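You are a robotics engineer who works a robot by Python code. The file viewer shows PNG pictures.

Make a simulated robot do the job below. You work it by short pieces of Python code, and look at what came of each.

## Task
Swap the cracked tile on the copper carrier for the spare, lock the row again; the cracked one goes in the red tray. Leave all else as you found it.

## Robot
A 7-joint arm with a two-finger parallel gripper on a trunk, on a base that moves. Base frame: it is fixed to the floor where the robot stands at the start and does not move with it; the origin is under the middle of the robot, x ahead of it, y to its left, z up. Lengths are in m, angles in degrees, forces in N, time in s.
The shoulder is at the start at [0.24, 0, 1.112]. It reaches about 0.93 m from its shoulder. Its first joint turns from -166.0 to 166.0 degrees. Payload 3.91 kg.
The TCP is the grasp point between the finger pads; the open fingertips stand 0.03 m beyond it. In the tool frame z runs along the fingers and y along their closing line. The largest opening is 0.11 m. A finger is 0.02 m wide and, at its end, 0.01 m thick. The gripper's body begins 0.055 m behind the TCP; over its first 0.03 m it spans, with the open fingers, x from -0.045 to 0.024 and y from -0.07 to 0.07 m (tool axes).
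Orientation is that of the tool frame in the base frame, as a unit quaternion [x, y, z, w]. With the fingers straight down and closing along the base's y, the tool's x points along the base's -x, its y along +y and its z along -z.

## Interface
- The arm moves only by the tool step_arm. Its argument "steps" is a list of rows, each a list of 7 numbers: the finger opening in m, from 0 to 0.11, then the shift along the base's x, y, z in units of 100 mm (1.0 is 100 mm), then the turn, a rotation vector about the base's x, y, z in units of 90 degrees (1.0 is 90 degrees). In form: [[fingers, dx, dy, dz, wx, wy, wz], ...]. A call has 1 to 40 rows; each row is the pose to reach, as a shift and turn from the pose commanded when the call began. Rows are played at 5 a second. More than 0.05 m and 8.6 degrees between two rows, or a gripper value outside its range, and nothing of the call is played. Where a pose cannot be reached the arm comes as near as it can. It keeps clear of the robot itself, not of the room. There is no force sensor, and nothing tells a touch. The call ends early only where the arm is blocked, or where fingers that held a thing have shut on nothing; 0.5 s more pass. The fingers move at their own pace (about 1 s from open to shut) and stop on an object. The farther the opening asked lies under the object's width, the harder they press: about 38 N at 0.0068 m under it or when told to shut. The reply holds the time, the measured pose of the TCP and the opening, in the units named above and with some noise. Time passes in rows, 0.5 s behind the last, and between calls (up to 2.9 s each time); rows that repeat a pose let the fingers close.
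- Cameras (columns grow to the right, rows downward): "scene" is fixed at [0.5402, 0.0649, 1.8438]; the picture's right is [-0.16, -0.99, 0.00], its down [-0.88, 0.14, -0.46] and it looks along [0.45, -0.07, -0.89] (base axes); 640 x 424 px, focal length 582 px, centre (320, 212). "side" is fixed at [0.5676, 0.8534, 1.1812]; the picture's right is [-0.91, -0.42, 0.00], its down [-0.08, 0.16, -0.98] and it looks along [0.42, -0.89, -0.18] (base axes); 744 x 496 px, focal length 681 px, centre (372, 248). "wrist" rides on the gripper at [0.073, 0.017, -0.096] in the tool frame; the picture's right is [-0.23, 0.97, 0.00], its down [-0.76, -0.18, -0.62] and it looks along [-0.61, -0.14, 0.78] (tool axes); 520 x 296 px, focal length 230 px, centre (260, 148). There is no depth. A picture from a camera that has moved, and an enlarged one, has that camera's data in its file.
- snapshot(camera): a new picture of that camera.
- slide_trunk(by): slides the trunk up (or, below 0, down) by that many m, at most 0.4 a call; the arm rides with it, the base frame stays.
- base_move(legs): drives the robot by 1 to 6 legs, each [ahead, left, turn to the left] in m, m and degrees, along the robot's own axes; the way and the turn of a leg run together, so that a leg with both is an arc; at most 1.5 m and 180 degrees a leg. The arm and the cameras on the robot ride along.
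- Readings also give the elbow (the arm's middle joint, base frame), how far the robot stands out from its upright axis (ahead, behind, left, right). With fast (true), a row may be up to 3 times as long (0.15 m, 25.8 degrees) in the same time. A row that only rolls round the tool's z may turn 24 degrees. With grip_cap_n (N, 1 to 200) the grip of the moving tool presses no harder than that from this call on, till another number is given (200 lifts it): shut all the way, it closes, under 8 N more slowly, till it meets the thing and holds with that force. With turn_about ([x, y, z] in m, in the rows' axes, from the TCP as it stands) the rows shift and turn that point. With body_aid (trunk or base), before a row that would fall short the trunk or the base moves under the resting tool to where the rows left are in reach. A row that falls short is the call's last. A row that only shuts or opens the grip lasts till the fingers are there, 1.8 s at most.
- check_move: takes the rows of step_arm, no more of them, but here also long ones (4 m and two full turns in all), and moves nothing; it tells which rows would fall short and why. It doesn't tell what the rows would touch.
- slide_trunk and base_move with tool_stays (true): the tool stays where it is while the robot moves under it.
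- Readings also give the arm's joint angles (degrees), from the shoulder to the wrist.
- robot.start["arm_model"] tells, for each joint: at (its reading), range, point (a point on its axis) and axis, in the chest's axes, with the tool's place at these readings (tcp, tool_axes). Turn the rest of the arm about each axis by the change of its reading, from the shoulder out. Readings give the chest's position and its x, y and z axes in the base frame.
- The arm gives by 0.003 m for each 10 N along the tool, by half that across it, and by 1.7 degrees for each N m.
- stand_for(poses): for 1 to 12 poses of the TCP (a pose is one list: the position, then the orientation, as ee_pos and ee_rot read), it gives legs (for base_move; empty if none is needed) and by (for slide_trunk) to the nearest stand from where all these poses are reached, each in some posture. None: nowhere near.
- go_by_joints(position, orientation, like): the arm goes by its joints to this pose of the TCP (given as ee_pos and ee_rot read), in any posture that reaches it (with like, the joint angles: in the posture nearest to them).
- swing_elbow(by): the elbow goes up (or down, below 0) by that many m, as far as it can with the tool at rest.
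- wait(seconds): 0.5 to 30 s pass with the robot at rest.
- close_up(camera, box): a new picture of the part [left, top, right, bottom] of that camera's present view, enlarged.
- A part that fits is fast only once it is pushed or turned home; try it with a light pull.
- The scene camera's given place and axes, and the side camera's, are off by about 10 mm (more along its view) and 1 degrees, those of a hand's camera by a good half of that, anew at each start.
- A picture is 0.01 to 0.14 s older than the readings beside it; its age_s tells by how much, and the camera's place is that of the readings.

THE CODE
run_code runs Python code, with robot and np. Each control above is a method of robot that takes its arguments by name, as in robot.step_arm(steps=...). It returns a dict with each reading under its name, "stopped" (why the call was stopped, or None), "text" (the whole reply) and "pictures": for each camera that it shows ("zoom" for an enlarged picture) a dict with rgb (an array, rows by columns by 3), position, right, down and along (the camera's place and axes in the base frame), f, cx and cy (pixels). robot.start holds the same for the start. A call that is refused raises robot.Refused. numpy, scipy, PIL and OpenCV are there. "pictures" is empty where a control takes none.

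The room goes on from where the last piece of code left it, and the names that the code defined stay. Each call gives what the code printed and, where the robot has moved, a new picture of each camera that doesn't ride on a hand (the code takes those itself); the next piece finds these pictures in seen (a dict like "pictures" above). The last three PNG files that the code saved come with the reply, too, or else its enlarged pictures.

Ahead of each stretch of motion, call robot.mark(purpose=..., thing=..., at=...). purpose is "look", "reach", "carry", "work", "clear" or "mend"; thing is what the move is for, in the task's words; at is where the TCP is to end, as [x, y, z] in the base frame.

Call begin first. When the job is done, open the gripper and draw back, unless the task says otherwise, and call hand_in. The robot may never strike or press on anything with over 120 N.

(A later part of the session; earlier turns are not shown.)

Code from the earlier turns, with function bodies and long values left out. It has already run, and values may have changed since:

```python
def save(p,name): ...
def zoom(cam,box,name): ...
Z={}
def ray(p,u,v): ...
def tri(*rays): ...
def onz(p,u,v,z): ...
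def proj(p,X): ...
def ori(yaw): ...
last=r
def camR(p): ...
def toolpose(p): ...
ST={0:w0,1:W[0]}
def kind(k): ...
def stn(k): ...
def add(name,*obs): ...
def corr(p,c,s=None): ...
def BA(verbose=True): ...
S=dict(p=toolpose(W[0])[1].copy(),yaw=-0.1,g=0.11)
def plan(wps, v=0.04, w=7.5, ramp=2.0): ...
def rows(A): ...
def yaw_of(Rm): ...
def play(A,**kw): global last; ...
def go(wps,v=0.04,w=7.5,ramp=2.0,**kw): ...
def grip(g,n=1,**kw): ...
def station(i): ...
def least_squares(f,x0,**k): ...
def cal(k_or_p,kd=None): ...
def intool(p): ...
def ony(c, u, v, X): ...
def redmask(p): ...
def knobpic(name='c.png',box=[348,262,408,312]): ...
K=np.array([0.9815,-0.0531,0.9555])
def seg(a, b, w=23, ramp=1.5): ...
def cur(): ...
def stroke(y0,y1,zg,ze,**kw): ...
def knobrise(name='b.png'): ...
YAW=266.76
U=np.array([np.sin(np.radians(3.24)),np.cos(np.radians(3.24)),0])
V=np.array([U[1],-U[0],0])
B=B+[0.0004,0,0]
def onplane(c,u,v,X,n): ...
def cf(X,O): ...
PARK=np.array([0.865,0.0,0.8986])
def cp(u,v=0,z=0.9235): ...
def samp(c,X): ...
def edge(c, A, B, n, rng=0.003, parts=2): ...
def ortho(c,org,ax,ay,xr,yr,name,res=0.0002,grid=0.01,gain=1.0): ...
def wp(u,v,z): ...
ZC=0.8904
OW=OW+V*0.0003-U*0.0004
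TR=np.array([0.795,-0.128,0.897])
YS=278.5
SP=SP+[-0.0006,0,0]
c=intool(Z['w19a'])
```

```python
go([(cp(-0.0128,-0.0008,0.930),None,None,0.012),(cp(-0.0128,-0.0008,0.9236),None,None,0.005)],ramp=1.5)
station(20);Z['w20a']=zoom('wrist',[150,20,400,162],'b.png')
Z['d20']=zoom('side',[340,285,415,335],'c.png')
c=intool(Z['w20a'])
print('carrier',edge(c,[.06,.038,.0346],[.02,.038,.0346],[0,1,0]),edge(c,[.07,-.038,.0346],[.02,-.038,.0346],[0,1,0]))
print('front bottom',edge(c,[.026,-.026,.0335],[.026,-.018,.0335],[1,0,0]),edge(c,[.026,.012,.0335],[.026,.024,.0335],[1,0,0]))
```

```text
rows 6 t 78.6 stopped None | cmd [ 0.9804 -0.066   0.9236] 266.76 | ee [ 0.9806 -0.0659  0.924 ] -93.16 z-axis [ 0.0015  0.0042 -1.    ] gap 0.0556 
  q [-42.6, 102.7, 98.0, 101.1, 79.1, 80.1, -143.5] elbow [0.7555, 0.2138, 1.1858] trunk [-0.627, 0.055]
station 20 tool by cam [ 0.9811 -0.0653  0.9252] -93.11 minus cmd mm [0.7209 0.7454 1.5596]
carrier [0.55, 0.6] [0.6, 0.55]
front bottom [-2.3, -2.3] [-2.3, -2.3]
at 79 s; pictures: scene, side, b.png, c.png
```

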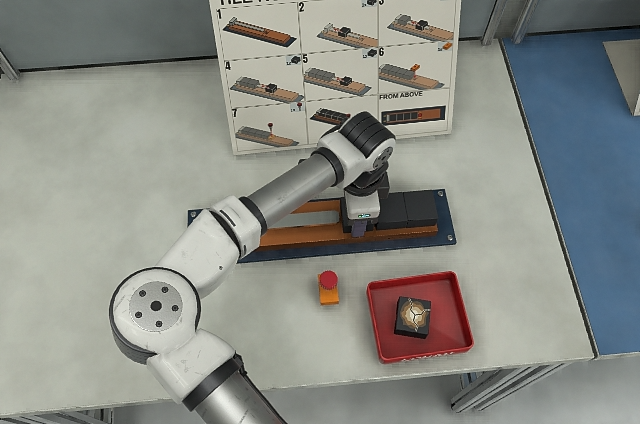

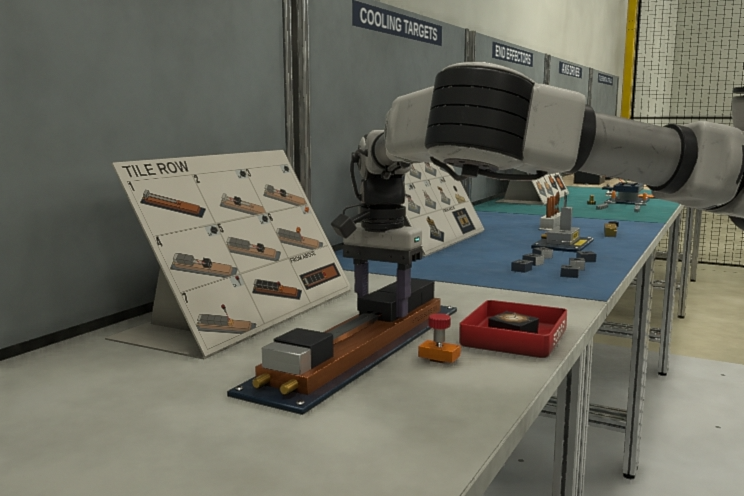

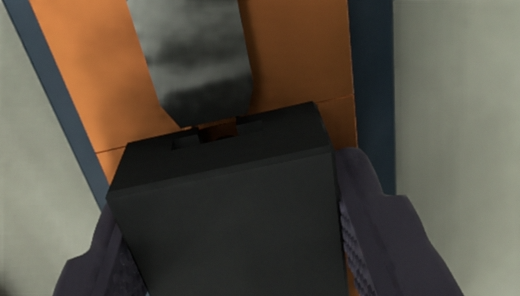

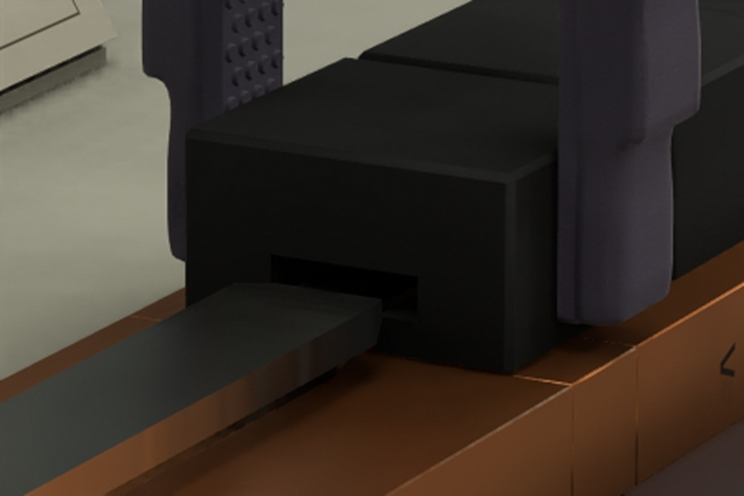

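```python
robot.mark(purpose='work',thing='spare tile',at=list(cp(0.148,0,0.9238)))
go([(cp(-0.010,-0.0001,0.9236),None,None,0.003),(cp(0.003,-0.0001,0.9236),None,None,0.004)],ramp=1)
station(21);Z['w21a']=zoom('wrist',[150,20,400,162],'b.png')
Z['d21']=zoom('side',[340,285,415,335],'c.png')
c=intool(Z['w21a'])
print('carrier',edge(c,[.06,.038,.0346],[.02,.038,.0346],[0,1,0]),edge(c,[.07,-.038,.0346],[.02,-.038,.0346],[0,1,0]))
print('front bottom',edge(c,[.026,-.026,.0335],[.026,-.018,.0335],[1,0,0]),edge(c,[.026,.014,.0335],[.026,.024,.0335],[1,0,0]))
```

```text
rows 6 t 80.1 stopped None | cmd [ 0.982  -0.0503  0.9236] 266.76 | ee [ 0.9816 -0.0511  0.9246] -93.08 z-axis [ 0.0001  0.0028 -1.    ] gap 0.0556 
  q [-44.2, 102.7, 98.0, 101.0, 79.1, 80.0, -141.9] elbow [0.7506, 0.2201, 1.1864] trunk [-0.627, 0.055]
station 21 tool by cam [ 0.9833 -0.0527  0.9251] -93.05 minus cmd mm [ 1.286  -2.4349  1.5389]
carrier [-0.25, -0.25] [-0.3, -0.4]
front bottom [-2.3, -2.3] [-2.3, -2.3]
at 80 s; pictures: scene, side, b.png, c.png
```

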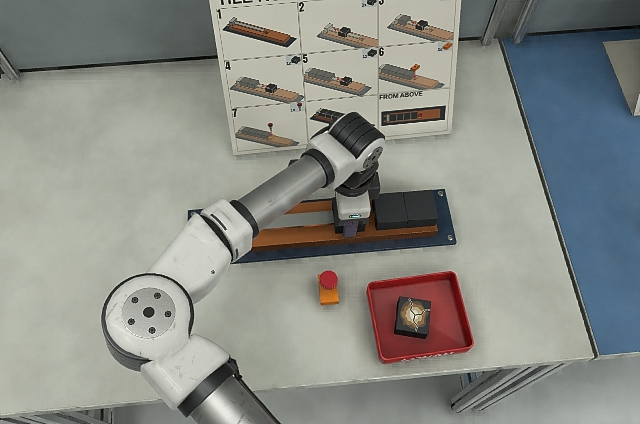

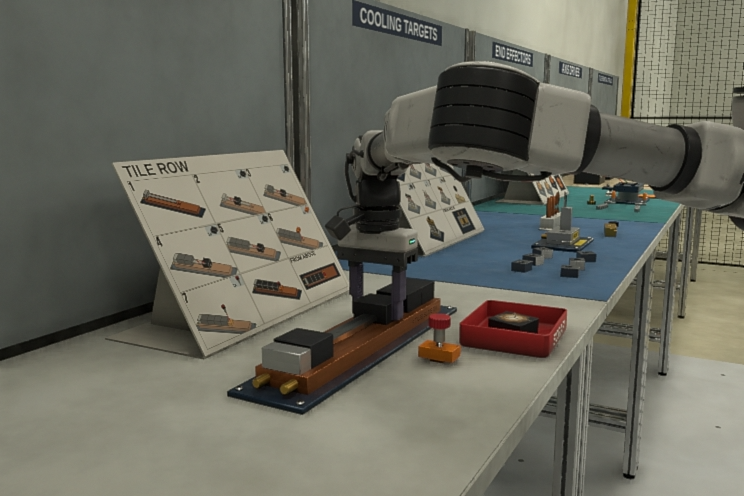

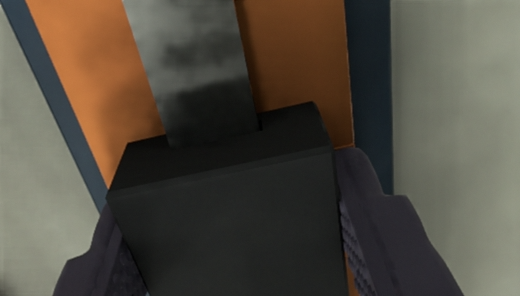

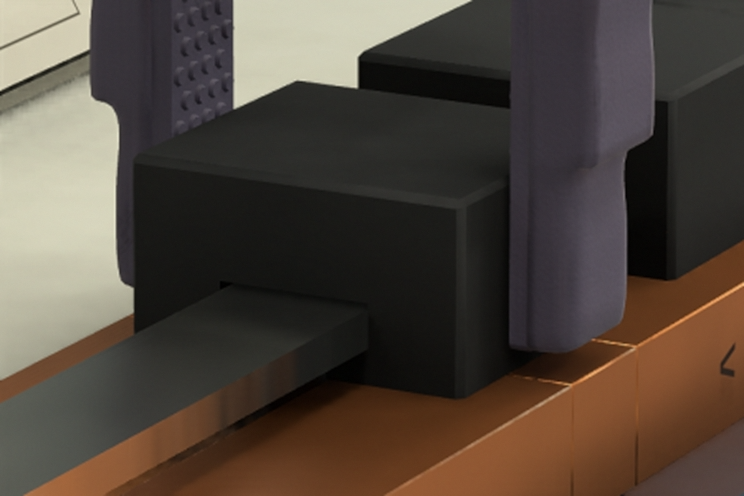

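```python
go([(cp(0.140,-0.0001,0.9238),None,None,0.016),(cp(0.1485,-0.0001,0.9238),None,None,0.005)],ramp=2)
station(22);Z['w22a']=zoom('wrist',[150,50,400,192],'b.png')
Z['d22']=zoom('side',[250,290,400,390],'c.png')
c=cal('s16')
print('far top edges t3,t4',edge(c,wp(-.05,.027,ZC+.03),wp(-.094,.027,ZC+.03),V),edge(c,wp(-.102,.027,ZC+.03),wp(-.146,.027,ZC+.03),V),'orig',edge(cal('sM'),wp(.118,.027,ZC+.03),wp(.018,.027,ZC+.03),V))
print('t4 end',edge(c,wp(-.149,-.02,ZC+.03),wp(-.149,.02,ZC+.03),U),'orig',edge(cal('s13'),wp(.016,-.02,ZC+.03),wp(.016,.02,ZC+.03),U))
```

```text
rows 13 t 82.8 stopped None | cmd [0.9902 0.095  0.9238] 266.76 | ee [0.9898 0.0947 0.9235] -93.16 z-axis [-0.0014  0.0015 -1.    ] gap 0.0556 
  q [-58.8, 101.7, 97.8, 97.8, 79.3, 80.8, -124.2] elbow [0.6872, 0.2822, 1.1796] trunk [-0.627, 0.055]
station 22 tool by cam [0.9908 0.0939 0.9252] -93.2 minus cmd mm [ 0.5782 -1.0874  1.4149]
far top edges t3,t4 [0.85, 0.9] [0.45, 0.5] orig [0.55, 0.6]
t4 end [0.85, 1.75] orig [0.1, 0.1]
at 83 s; pictures: scene, side, b.png, c.png
```

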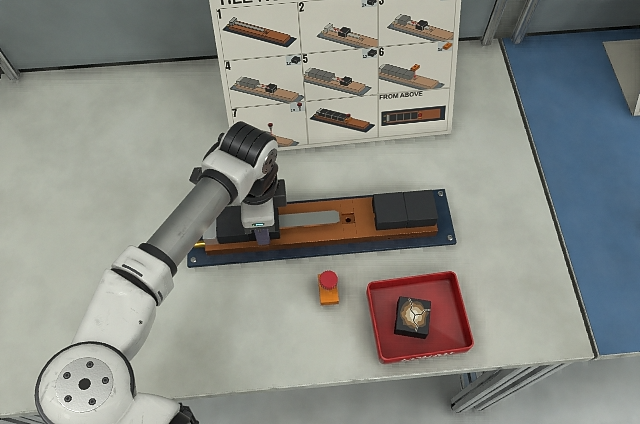

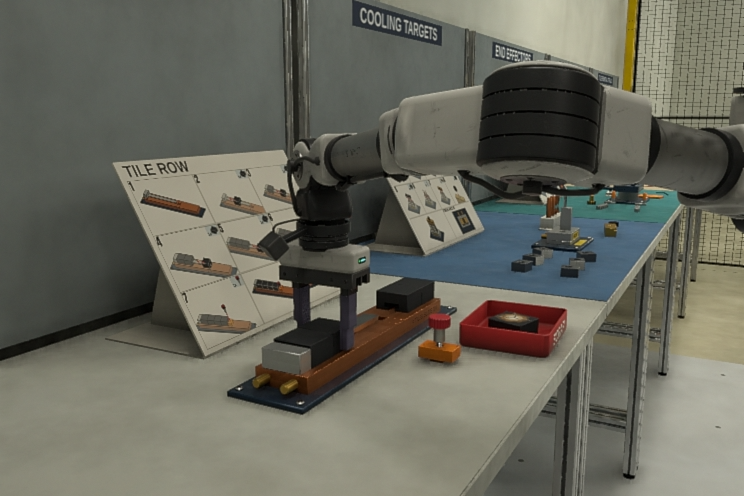

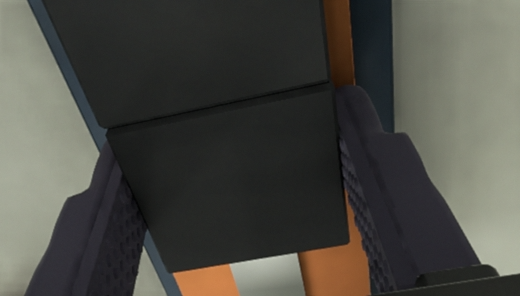

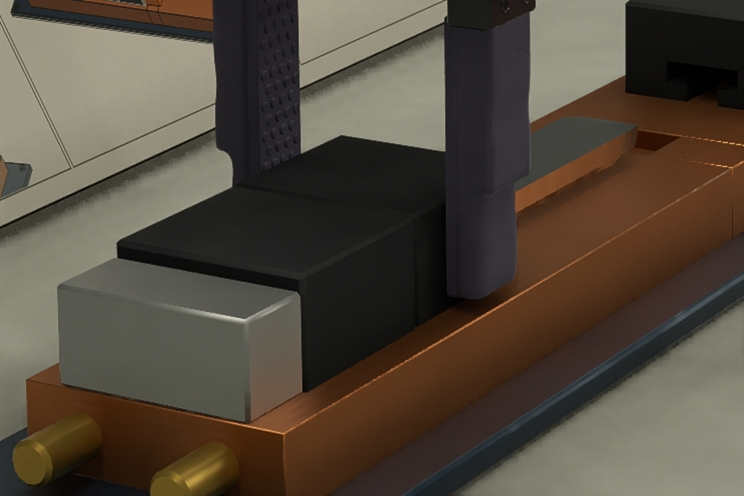

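```python
robot.mark(purpose='clear',thing='spare tile',at=list(S['p']))
play([np.r_[0.068,S['p'],YAW]])
robot.mark(purpose='reach',thing='the two good tiles',at=list(cp(-0.1225)))
go([(cp(0.12,0,0.928),None,0.076,0.03),(cp(-0.10,0,0.928),None,0.076,0.04),(cp(-0.1225,0,0.9235),None,0.076,0.02)],ramp=2)
station(23);Z['w23a']=zoom('wrist',[150,50,400,192],'a.png')
c=intool(Z['w23a']);e=edge(c,[-.026,-.02,.004],[-.026,.02,.004],[1,0,0],rng=.006);print('back top',e)
assert last['stopped'] is None and abs(np.mean(e))<5
play([np.r_[0.048,S['p'],YAW]],grip_cap_n=25)
robot.mark(purpose='work',thing='the two good tiles',at=list(cp(0.042)))
go([(cp(-0.067),None,None,0.012)],ramp=2)
save(station(24),'b.png')
Z['s24']=zoom('scene',[310,180,416,250],'c.png')
```

```text
rows 1 t 83.6 stopped None | cmd [0.9902 0.095  0.9238] 266.76 | ee [0.9898 0.0949 0.9234] -93.16 z-axis [-0.0014  0.0015 -1.    ] gap 0.0678 
  q [-58.8, 101.7, 97.8, 97.8, 79.3, 80.8, -124.2] elbow [0.6872, 0.2822, 1.1796] trunk [-0.627, 0.055]
rows 10 t 86.1 stopped None | cmd [ 0.975  -0.1756  0.9235] 266.76 | ee [ 0.9729 -0.1761  0.9231] -93.08 z-axis [ 0.0015  0.0014 -1.    ] gap 0.076 
  q [-28.6, 102.1, 98.4, 96.7, 78.8, 80.5, -153.3] elbow [0.7994, 0.1375, 1.1827] trunk [-0.627, 0.055]
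station 23 tool by cam [ 0.9739 -0.176   0.9238] -93.16 minus cmd mm [-1.0713 -0.3541  0.3074]
back top [-0.15, -0.15]
rows 1 t 87.2 stopped None | cmd [ 0.975  -0.1756  0.9235] 266.76 | ee [ 0.9729 -0.1762  0.923 ] -93.08 z-axis [ 0.0015  0.0014 -1.    ] gap 0.0557 
  q [-28.6, 102.1, 98.4, 96.7, 78.8, 80.5, -153.3] elbow [0.7994, 0.1375, 1.1827] trunk [-0.627, 0.055]
rows 7 t 88.9 stopped None | cmd [ 0.9781 -0.1202  0.9235] 266.76 | ee [ 0.978  -0.1202  0.9247] -93.08 z-axis [ 0.0015  0.0014 -1.    ] gap 0.0557 
  q [-35.7, 102.6, 98.3, 99.2, 78.8, 80.0, -148.6] elbow [0.7801, 0.1776, 1.1856] trunk [-0.627, 0.055]
station 24 tool by cam [ 0.9787 -0.1204  0.9247] -93.03 minus cmd mm [ 0.5787 -0.1824  1.2016]
at 89 s; pictures: scene, side, a.png, b.png, c.png
```

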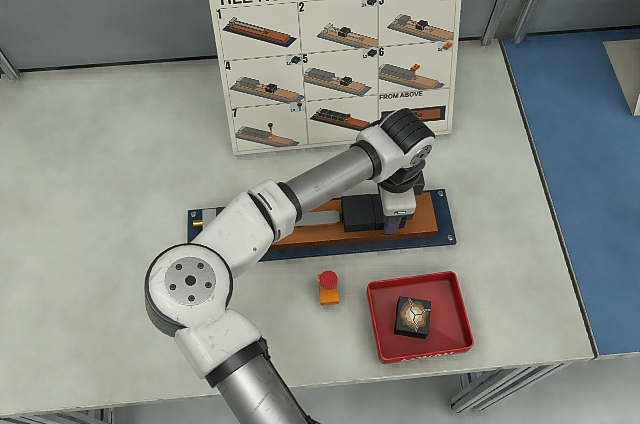

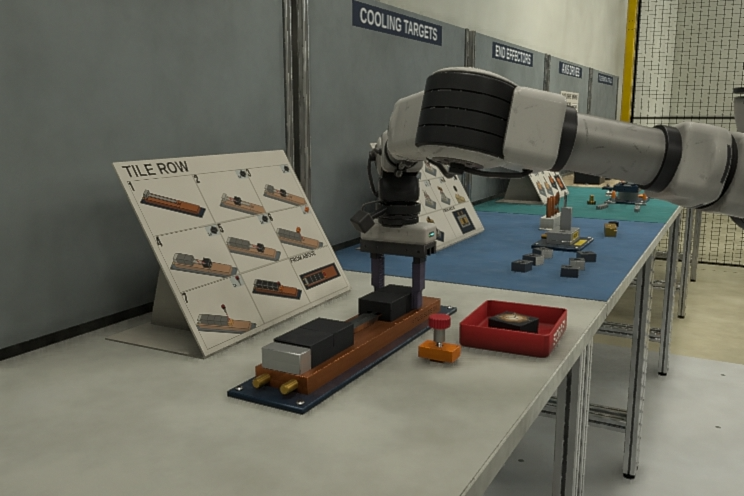

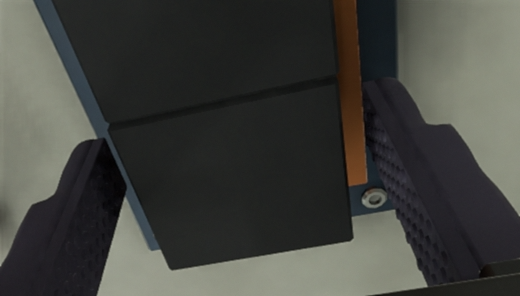

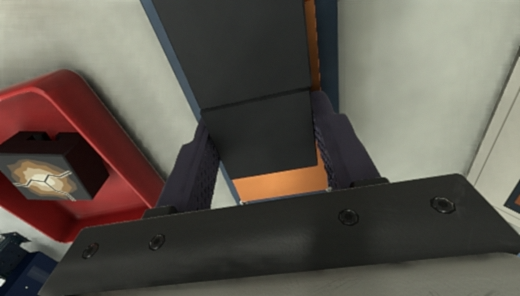

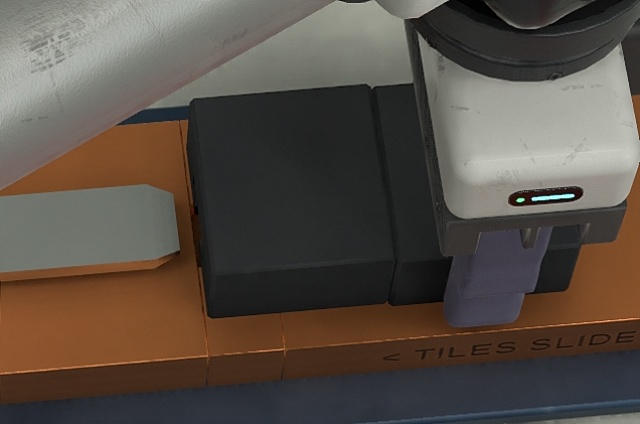

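```python
c=cal('s24');e=edge(c,wp(.007,.027,ZC+.03),wp(-.037,.027,ZC+.03),V);print('t3 far top',e,'t4',edge(c,wp(-.044,.027,ZC+.03),wp(-.05,.027,ZC+.03),V),'(centred 0.57)')
assert max(abs(np.array(e)-.57))<1.8
go([(cp(-0.051),None,None,0.004)],ramp=1)
save(station(25),'b.png')
Z['s25']=zoom('scene',[310,180,416,250],'c.png');Z['d25']=zoom('side',[335,280,425,340],'a.png')
c=cal('s25');print('t3 far top',edge(c,wp(.02,.027,ZC+.03),wp(-.021,.027,ZC+.03),V))
```

```text
t3 far top [2.05, 2.1] t4 [1.1, 1.1] (centred 0.57)
rows 5 t 90.2 stopped None | cmd [ 0.979  -0.1042  0.9235] 266.76 | ee [ 0.9797 -0.1036  0.923 ] -93.08 z-axis [ 0.0015  0.0014 -1.    ] gap 0.0557 
  q [-37.7, 102.6, 98.3, 99.7, 78.8, 79.9, -147.0] elbow [0.776, 0.1849, 1.1873] trunk [-0.627, 0.055]
station 25 tool by cam [ 0.9809 -0.1048  0.9255] -93.19 minus cmd mm [ 1.9274 -0.5755  1.9691]
t3 far top [1.05, 1.1]
at 90 s; pictures: scene, side, b.png, c.png, a.png
```

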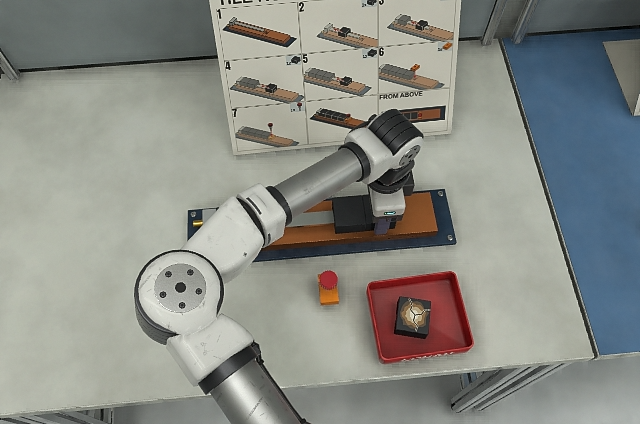

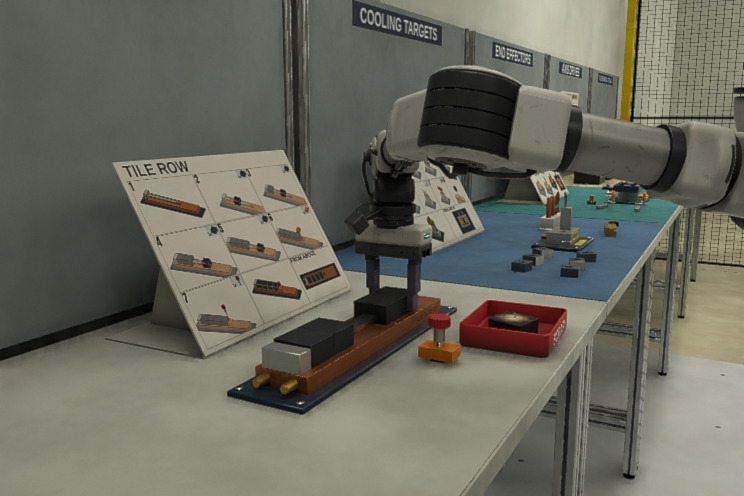

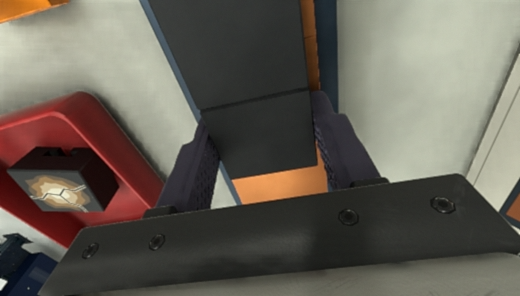

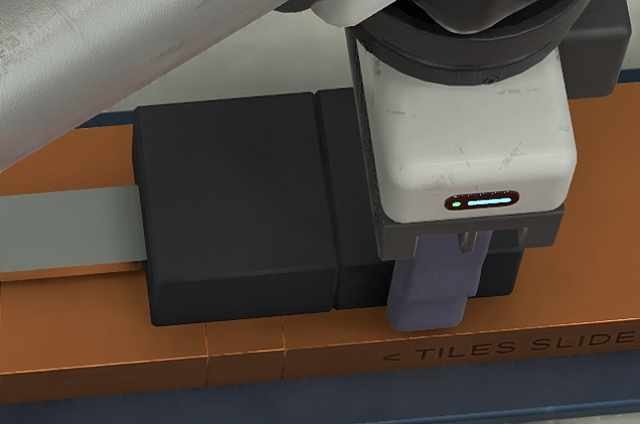

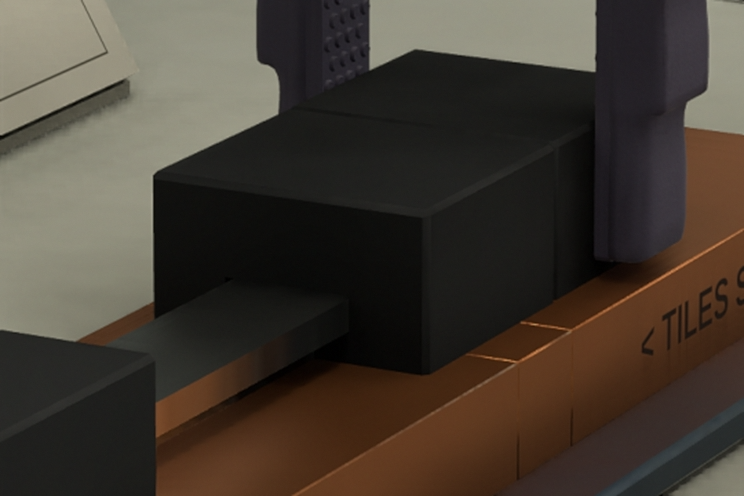

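```python
go([(cp(-0.014,-0.0003,0.9232),None,None,0.012),(cp(0.0,-0.0003,0.9232),None,None,0.004)],ramp=1.5)
assert last['stopped'] is None and abs((np.array(last['ee_pos'])-S['p'])@U)<0.003
p=robot.snapshot(camera='wrist')['pictures']['wrist'];e=edge(intool(p),[-.026,-.02,.004],[-.026,.02,.004],[1,0,0],rng=.012);print('back top',e);assert abs(np.mean(e))<1.5
go([(cp(0.036,-0.0002,0.9235),None,None,0.012),(cp(0.0435,-0.0002,0.9235),None,None,0.004)],ramp=1.5)
save(station(26),'b.png')
Z['s26']=zoom('scene',[305,185,395,245],'c.png');Z['d26']=zoom('side',[250,280,415,390],'a.png')
print('back top',edge(intool(ST[26]),[-.026,-.02,.004],[-.026,.02,.004],[1,0,0],rng=.006))
```

```text
rows 9 t 92.5 stopped None | cmd [ 0.9816 -0.0533  0.9232] 266.76 | ee [ 0.981  -0.0539  0.9241] -93.08 z-axis [ 0.0015  0.0014 -1.    ] gap 0.0557 
  q [-44.0, 102.9, 98.3, 101.1, 78.8, 79.6, -142.1] elbow [0.7472, 0.2192, 1.1855] trunk [-0.627, 0.055]
back top [-0.1, -0.05]
rows 7 t 94.1 stopped None | cmd [ 0.9842 -0.0099  0.9235] 266.76 | ee [ 0.9833 -0.0094  0.9242] -93.08 z-axis [ 0.0015  0.0014 -1.    ] gap 0.0557 
  q [-48.8, 103.0, 98.3, 101.1, 78.7, 79.6, -137.3] elbow [0.7309, 0.2402, 1.1886] trunk [-0.627, 0.055]
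station 26 tool by cam [ 0.9855 -0.012   0.9253] -93.04 minus cmd mm [ 1.3043 -2.1551  1.8483]
back top [-0.1, -0.05]
at 94 s; pictures: scene, side, b.png, c.png, a.png
```

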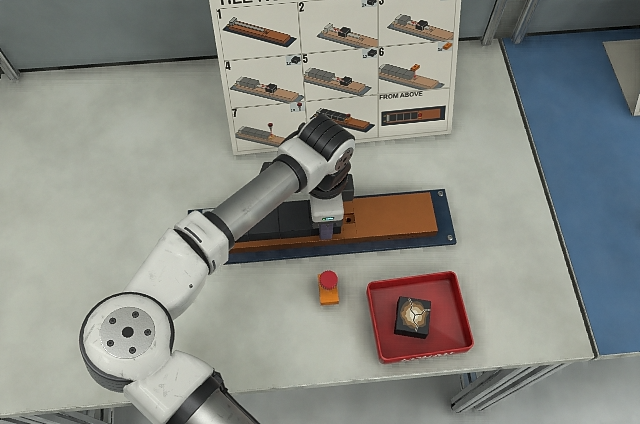

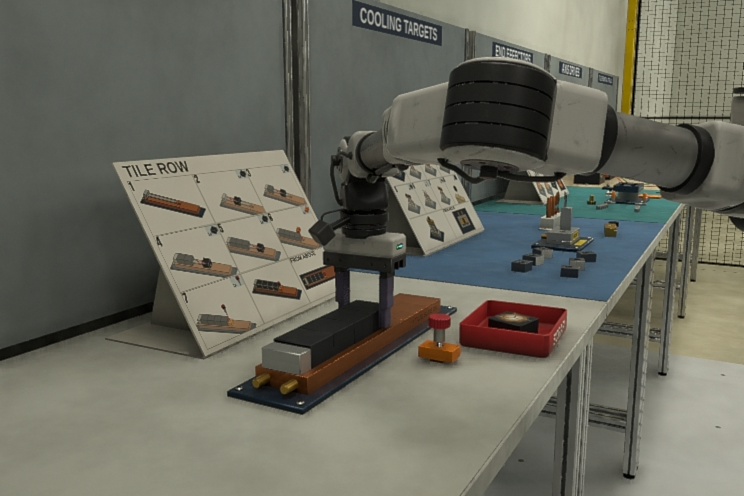

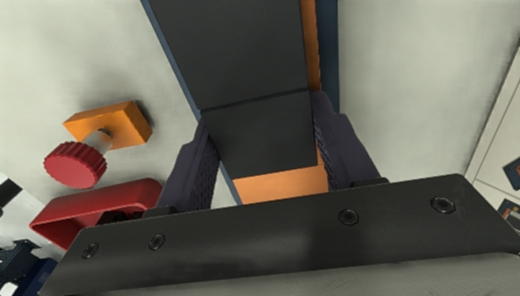

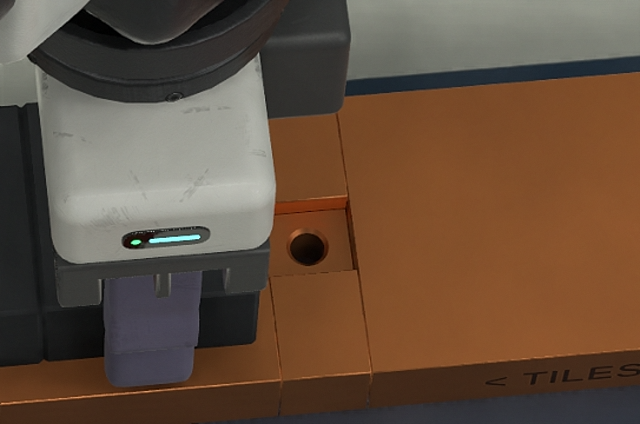

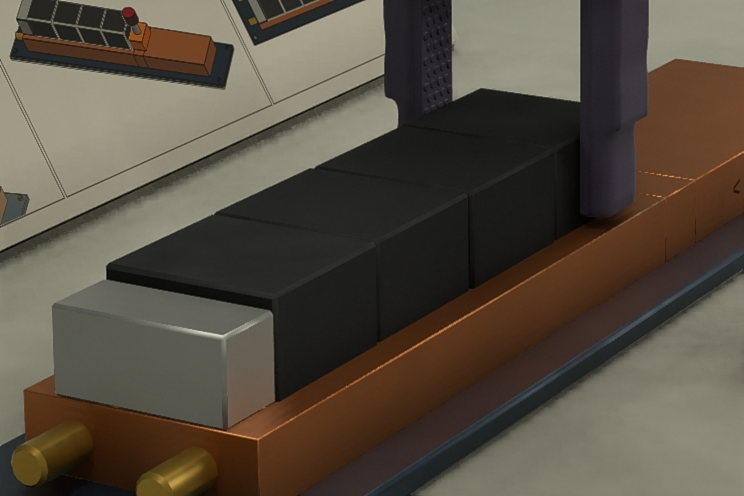

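```python
for k in('s13','s26'): print(k,'row end',edge(cal(k),wp(.016,-.0275,ZC+.003),wp(.016,-.0275,ZC+.027),U))
robot.mark(purpose='clear',thing='the two good tiles',at=list(cp(0.043,0,0.97)))
play([np.r_[0.068,S['p'],YAW]])
robot.mark(purpose='reach',thing='orange lock block with its screw',at=list(PARK))
go([(cp(0.043,0,0.975),None,0.070,0.025),(PARK+[0,0,.078],None,0.070,0.04),(PARK,None,0.068,0.022)],ramp=2)
station(27);Z['w27a']=zoom('wrist',[165,60,376,180],'a.png');Z['d27']=zoom('side',[390,305,480,365],'b.png')
c=intool(Z['w27a'])
for k in('w27a','w10a'):
    c=intool(Z[k]);print(k,'front bottom',edge(c,[.015,-.022,.0335],[.015,.022,.0335],[1,0,0]),'sides',edge(c,[.01,.025,.018],[-.012,.025,.018],[0,1,0]),edge(c,[.01,-.025,.018],[-.012,-.025,.018],[0,1,0]))
```

```text
s13 row end [0.1, 0.1]
s26 row end [0.35, 0.35]
rows 1 t 95.1 stopped None | cmd [ 0.9842 -0.0099  0.9235] 266.76 | ee [ 0.9834 -0.0092  0.9242] -93.08 z-axis [ 0.0015  0.0014 -1.    ] gap 0.0679 
  q [-48.8, 103.0, 98.3, 101.0, 78.7, 79.6, -137.3] elbow [0.7309, 0.2402, 1.1886] trunk [-0.627, 0.055]
rows 11 t 97.7 stopped None | cmd [0.865  0.     0.8986] 266.76 | ee [ 0.8643 -0.      0.8972] -93.08 z-axis [ 0.0015  0.0014 -1.    ] gap 0.0679 
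  q [-61.8, 103.6, 98.8, 125.7, 84.1, 75.0, -149.1] elbow [0.6704, 0.292, 1.1906] trunk [-0.627, 0.055]
station 27 tool by cam [0.8654 0.0011 0.8992] -93.16 minus cmd mm [0.4125 1.0507 0.6384]
w27a front bottom [-1.65, -1.6] sides [0.1, 0.55] [0.0, 0.05]
w10a front bottom [-0.65, -0.65] sides [-0.35, -0.4] [0.5, 0.55]
at 98 s; pictures: scene, side, a.png, b.png
```

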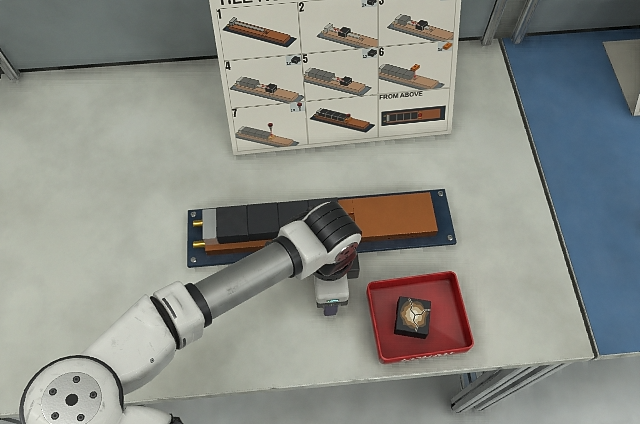

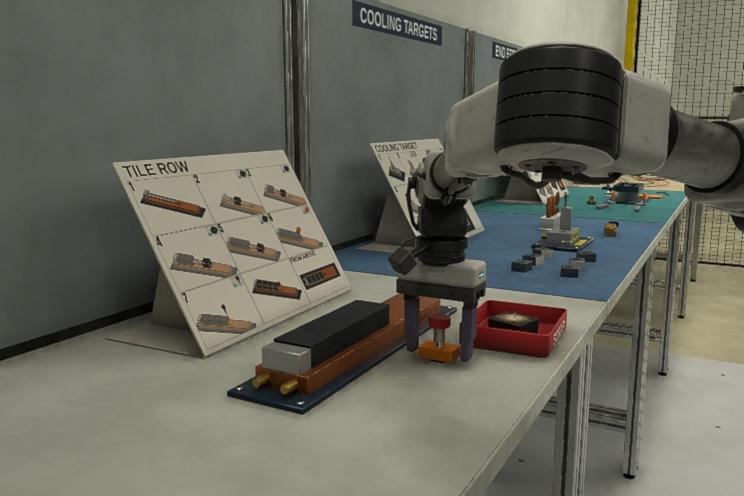

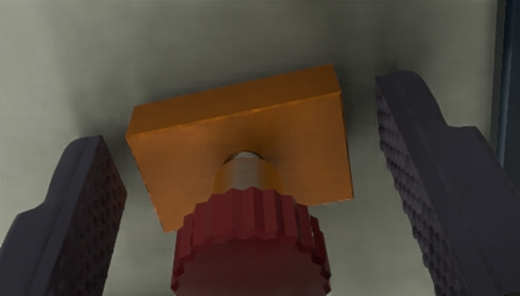

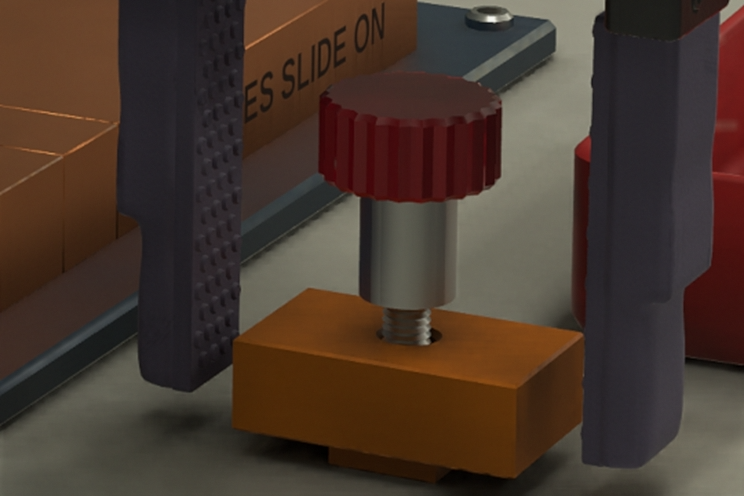

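```python
play([np.r_[0.042,PARK+[0.0002,-0.0006,0],YAW]],grip_cap_n=25)
robot.mark(purpose='carry',thing='orange lock block with its screw',at=list(B))
go([(S['p']+[0,0,.010],None,None,0.006),(np.array([0.875,-0.02,0.955]),None,None,0.025),(np.array([0.92,-0.052,0.966]),None,None,0.028),(cp(-0.004,-0.0005,0.962),None,None,0.025),(cp(-0.002,-0.0003,0.9385),None,None,0.01)],ramp=2)
station(28);Z['w28a']=zoom('wrist',[165,60,376,180],'a.png');Z['d28']=zoom('side',[348,275,423,325],'b.png');Z['s28']=zoom('scene',[305,185,395,245],'c.png')
```

```text
rows 1 t 99.1 stopped None | cmd [ 0.8652 -0.0006  0.8986] 266.76 | ee [ 0.8655 -0.0015  0.8985] -93.08 z-axis [ 0.0015  0.0014 -1.    ] gap 0.0494 
  q [-61.6, 103.6, 98.8, 125.5, 84.1, 75.0, -149.1] elbow [0.6705, 0.292, 1.1929] trunk [-0.627, 0.055]
rows 13 t 102.0 stopped None | cmd [ 0.9815 -0.0553  0.9385] 266.76 | ee [ 0.9815 -0.0556  0.9392] -93.08 z-axis [ 0.0015  0.0014 -1.    ] gap 0.0494 
  q [-44.0, 104.3, 97.4, 101.1, 77.5, 80.2, -142.1] elbow [0.7494, 0.2178, 1.1971] trunk [-0.627, 0.055]
station 28 tool by cam [ 0.9819 -0.056   0.9392] -93.18 minus cmd mm [ 0.4228 -0.7688  0.7383]
at 102 s; pictures: scene, side, a.png, b.png, c.png
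```

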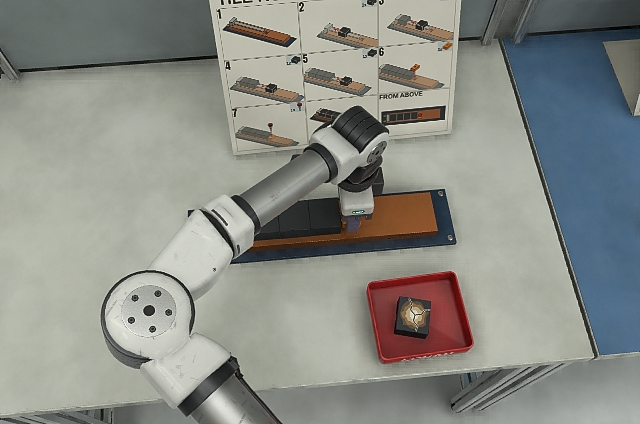

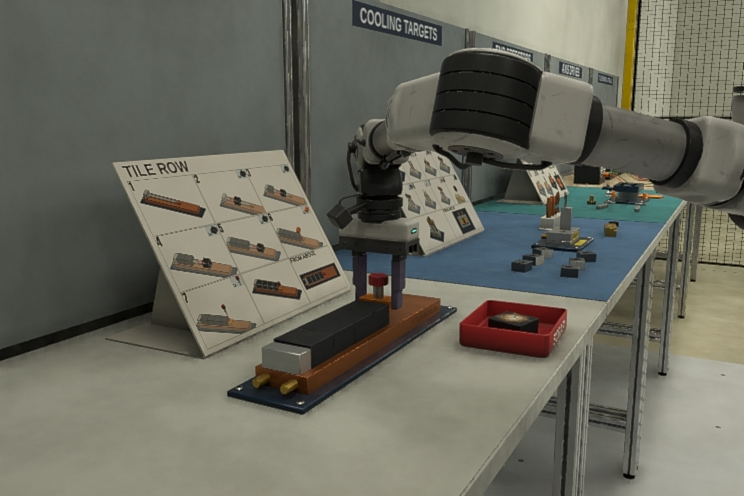

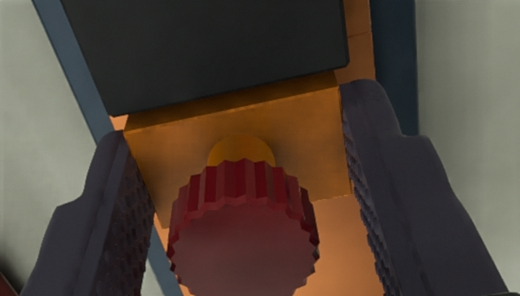

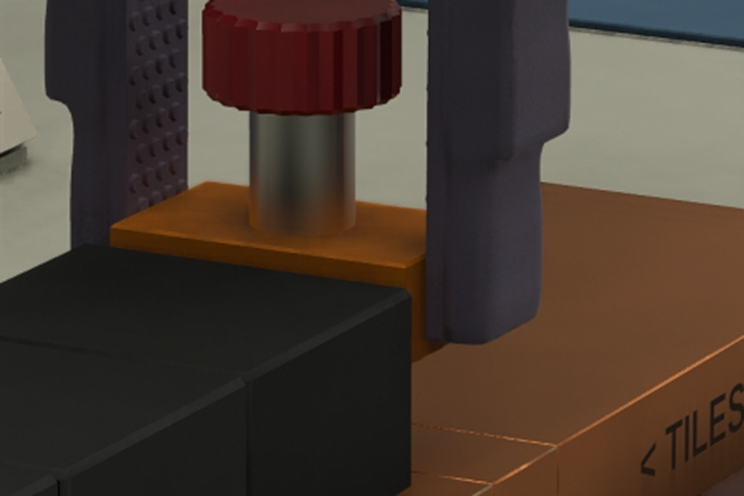

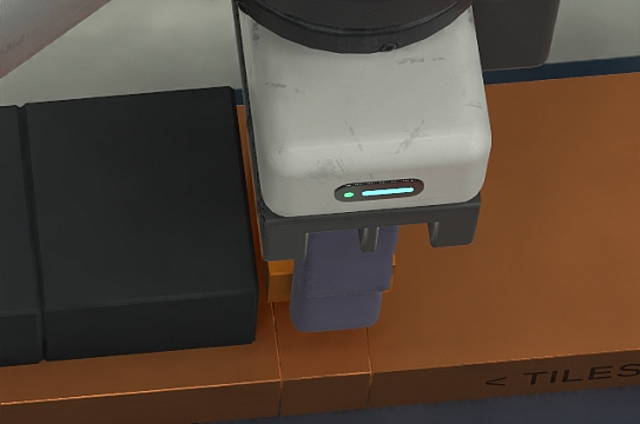

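```python
def blockmeas(k,dz):
    c=intool(Z[k]);zc=.0345+dz
    print(k,'carrier far',edge(c,[.03,.038,zc],[.012,.038,zc],[0,1,0]),'tile end',edge(c,[.017,-.02,zc-.03],[.017,.02,zc-.03],[1,0,0]),'seam1',edge(c,[.011,.033,zc],[.011,.037,zc],[1,0,0],parts=1),
     'blk back',edge(c,[-.015,.018,.018],[-.015,.023,.018],[1,0,0],parts=1),'blk front',edge(c,[.015,-.02,.018],[.015,.02,.018],[1,0,0],rng=.0015))
blockmeas('w8a',0);blockmeas('w9a',.0092);blockmeas('w28a',.0147)
print(edge(intool(Z['w10a']),[.015,-.02,.018],[.015,.02,.018],[1,0,0],rng=.0015))
def platemeas(i,dz):
    c=intool(ST[i]);zc=.0345+dz
    print(i,'plate far',edge(c,[.06,.054,zc+.022],[.012,.054,zc+.022],[0,1,0]),'near',edge(c,[.07,-.054,zc+.022],[.02,-.054,zc+.022],[0,1,0]))
platemeas(8,0);platemeas(28,.0147);platemeas(21,0);platemeas(15,-.0003)
for k,dz in(('s8',0),('s28',.0147)):
    c=cal(k);print(k,'blk face u',edge(c,wp(.015,-.025,ZC+dz+.002),wp(.015,-.025,ZC+dz+.014),U,rng=.0028),'bottom near',edge(c,wp(.0125,-.025,ZC+dz),wp(.010,-.025,ZC+dz),V,parts=1))
c=cal('d28');print(cf(onplane(c,111,228,wp(.013,0,0),U),OW),cf(onplane(c,407,265,wp(.013,0,0),U),OW))
c=intool(Z['w28a']);print('screw',onz(c,241,131,.018),onz(intool(Z['w10a']),245,138,.018))
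```

```text
w8a carrier far [0.6, 0.6] tile end [-1.8, -1.8] seam1 [-1.75] blk back [-0.15] blk front [0.05, 1.1]
w9a carrier far [0.6, 0.65] tile end [-0.7, -0.7] seam1 [-0.2] blk back [-0.15] blk front [-0.95, -0.95]
code34:10: RuntimeWarning: Mean of empty slice
  I=np.nanmean(samp(c,X),0);g=np.linalg.norm(gaussian_filter1d(I,4,axis=0,order=1),axis=1);j=np.nanargmax(g);out.append(round(float(s[j]*1000),2))
w28a carrier far [-2.3, 0.05] tile end [-2.7, -2.7] seam1 [1.8] blk back [-0.2] blk front [-0.2, -0.15]
[-0.3, -1.1]
8 plate far [1.0, 0.85] near [-0.05, -0.1]
28 plate far [0.4, 0.25] near [-0.55, -0.6]
21 plate far [0.05, 0.05] near [-0.5, -0.6]
15 plate far [0.35, 0.15] near [-0.65, -0.65]
s8 blk face u [0.6, 0.6] bottom near [0.1]
s28 blk face u [1.05, -1.15] bottom near [1.4]
[0.0256 0.013  0.9219] [-0.0245  0.013   0.9225]
screw [0.0088 0.0017 0.018 ] [0.0068 0.0022 0.018 ]
at 102 s; pictures: none, as the robot has not moved
```

```python
Z['s28b']=robot.close_up(camera='scene',box=[330,212,375,242])['pictures']['zoom']
ortho(cal('s28b'),wp(0,-.025,ZC),U,np.array([0,0,1.]),(.03,-.03),(.04,-.01),'a.png',res=.0001,grid=.005,gain=1.3)
ortho(cal('sM'),wp(0,-.025,ZC),U,np.array([0,0,1.]),(.03,-.03),(.04,-.01),'b.png',res=.0001,grid=.005,gain=1.3)
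```

```text
at 102 s; pictures: a.png, b.png
```

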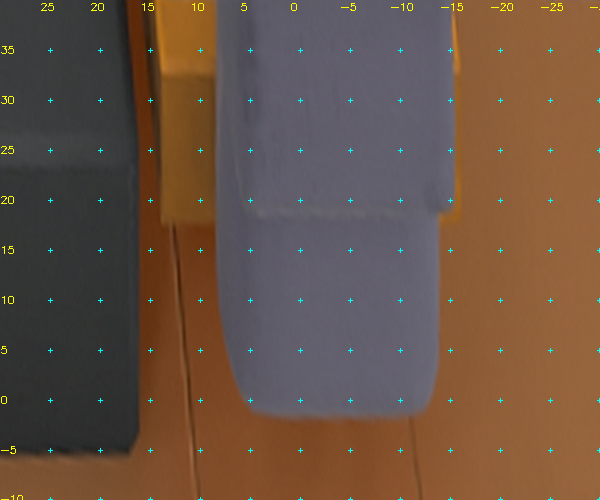

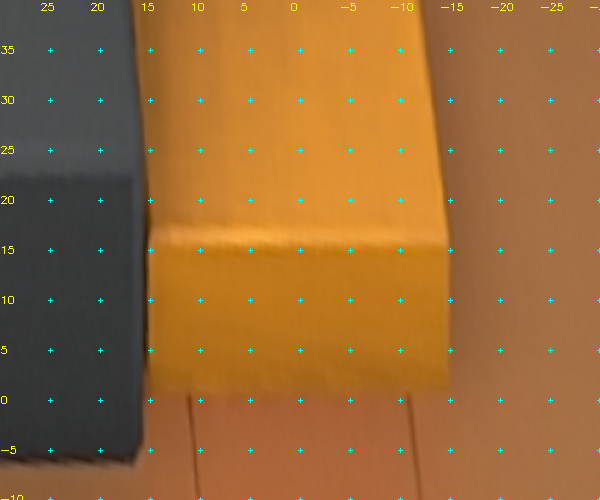

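```python
go([(cp(-0.0007,-0.0005,0.931),None,None,0.004),(cp(-0.0007,-0.0005,0.9228),None,None,0.0025)],ramp=1)
station(29);Z['w29a']=zoom('wrist',[165,60,376,180],'a.png');knobrise('b.png')
Z['s29b']=robot.close_up(camera='scene',box=[330,212,375,242])['pictures']['zoom']
ortho(cal('s29b'),wp(0,-.025,ZC),U,np.array([0,0,1.]),(.03,-.03),(.04,-.01),'c.png',res=.0001,grid=.005,gain=1.3)
```

```text
rows 7 t 103.7 stopped None | cmd [ 0.9814 -0.054   0.9228] 266.76 | ee [ 0.9812 -0.0529  0.9226] -93.08 z-axis [ 0.0015  0.0014 -1.    ] gap 0.0494 
  q [-44.1, 102.8, 98.3, 101.3, 79.2, 79.5, -142.3] elbow [0.754, 0.2209, 1.1873] trunk [-0.627, 0.055]
station 29 tool by cam [ 0.9815 -0.0542  0.9234] -93.2 minus cmd mm [ 0.1232 -0.2768  0.5888]
knob top/bottom rows 187 318 rise mm 4.59 5.04
at 104 s; pictures: scene, side, a.png, b.png, c.png
```

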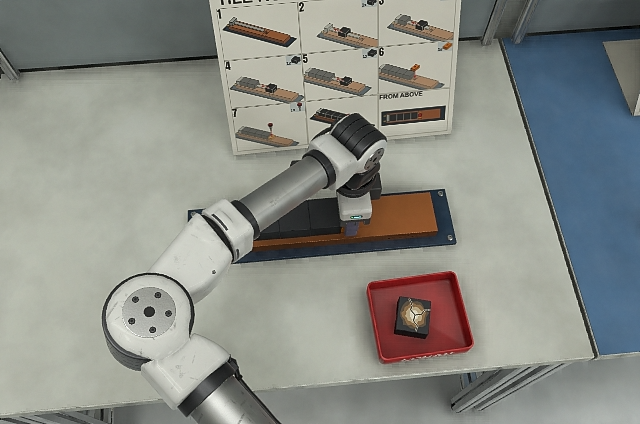

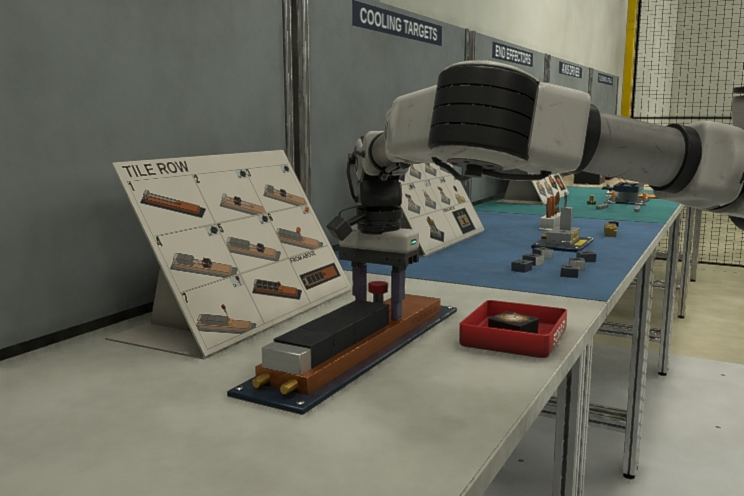

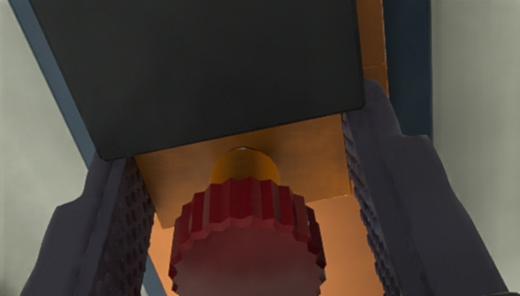

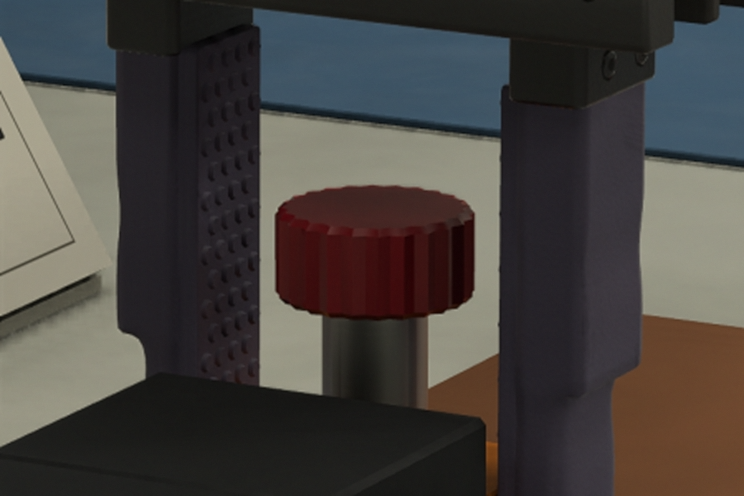

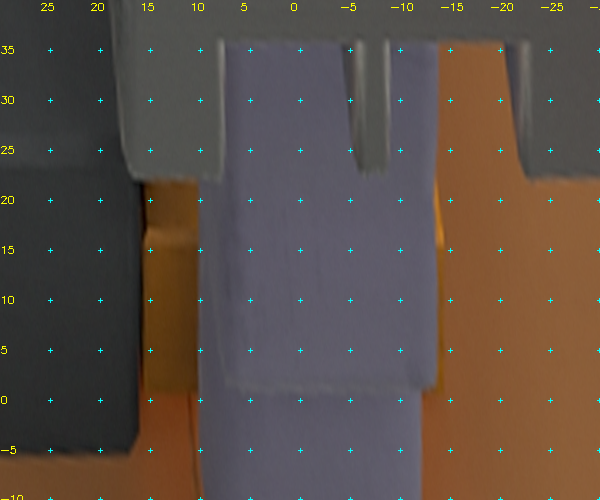

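```python
robot.mark(purpose='clear',thing='orange lock block',at=list(np.r_[K[:2],K[2]+.005]))
play([np.r_[0.060,S['p'],YAW]])
zg=K[2]+0.0052
robot.mark(purpose='reach',thing='red thumb screw of the row lock',at=list(np.r_[K[:2],zg]))
go([(np.r_[K[:2],0.957],None,0.060,0.016),(np.r_[K[:2],zg],293.7,0.042)],w=8,ramp=1.5)
robot.mark(purpose='work',thing='red thumb screw of the row lock',at=list(K))
b=np.r_[0.022,K[:2],zg,293.7]
play([b]+seg(b,np.r_[0.022,K[:2],zg-0.0011-0.001,-33.3]),grip_cap_n=30);tin=327
knobrise()
```

```text
rows 1 t 104.5 stopped None | cmd [ 0.9814 -0.054   0.9228] 266.76 | ee [ 0.9812 -0.0529  0.9225] -93.08 z-axis [ 0.0015  0.0014 -1.    ] gap 0.0604 
  q [-44.1, 102.8, 98.3, 101.3, 79.2, 79.5, -142.3] elbow [0.754, 0.2209, 1.1873] trunk [-0.627, 0.055]
rows 8 t 106.5 stopped None | cmd [ 0.9815 -0.0531  0.9607] 293.7 | ee [ 0.9812 -0.0531  0.9619] -66.17 z-axis [ 0.0039  0.0023 -1.    ] gap 0.0418 
  q [-44.3, 107.8, 97.0, 100.6, 73.8, 80.3, -167.6] elbow [0.744, 0.2125, 1.2196] trunk [-0.627, 0.055]
rows 17 t 111.0 stopped None | cmd [ 0.9815 -0.0531  0.9586] -33.3 | ee [ 0.9798 -0.0531  0.9601] -33.61 z-axis [-0.0008  0.0044 -1.    ] gap 0.0281 
  q [-44.5, 93.6, 85.3, 100.5, 85.6, 94.2, 157.1] elbow [0.7527, 0.225, 1.1369] trunk [-0.627, 0.055]
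knob top/bottom rows 194 327 rise mm 3.54 3.69
at 111 s; pictures: scene, side, b.png
```

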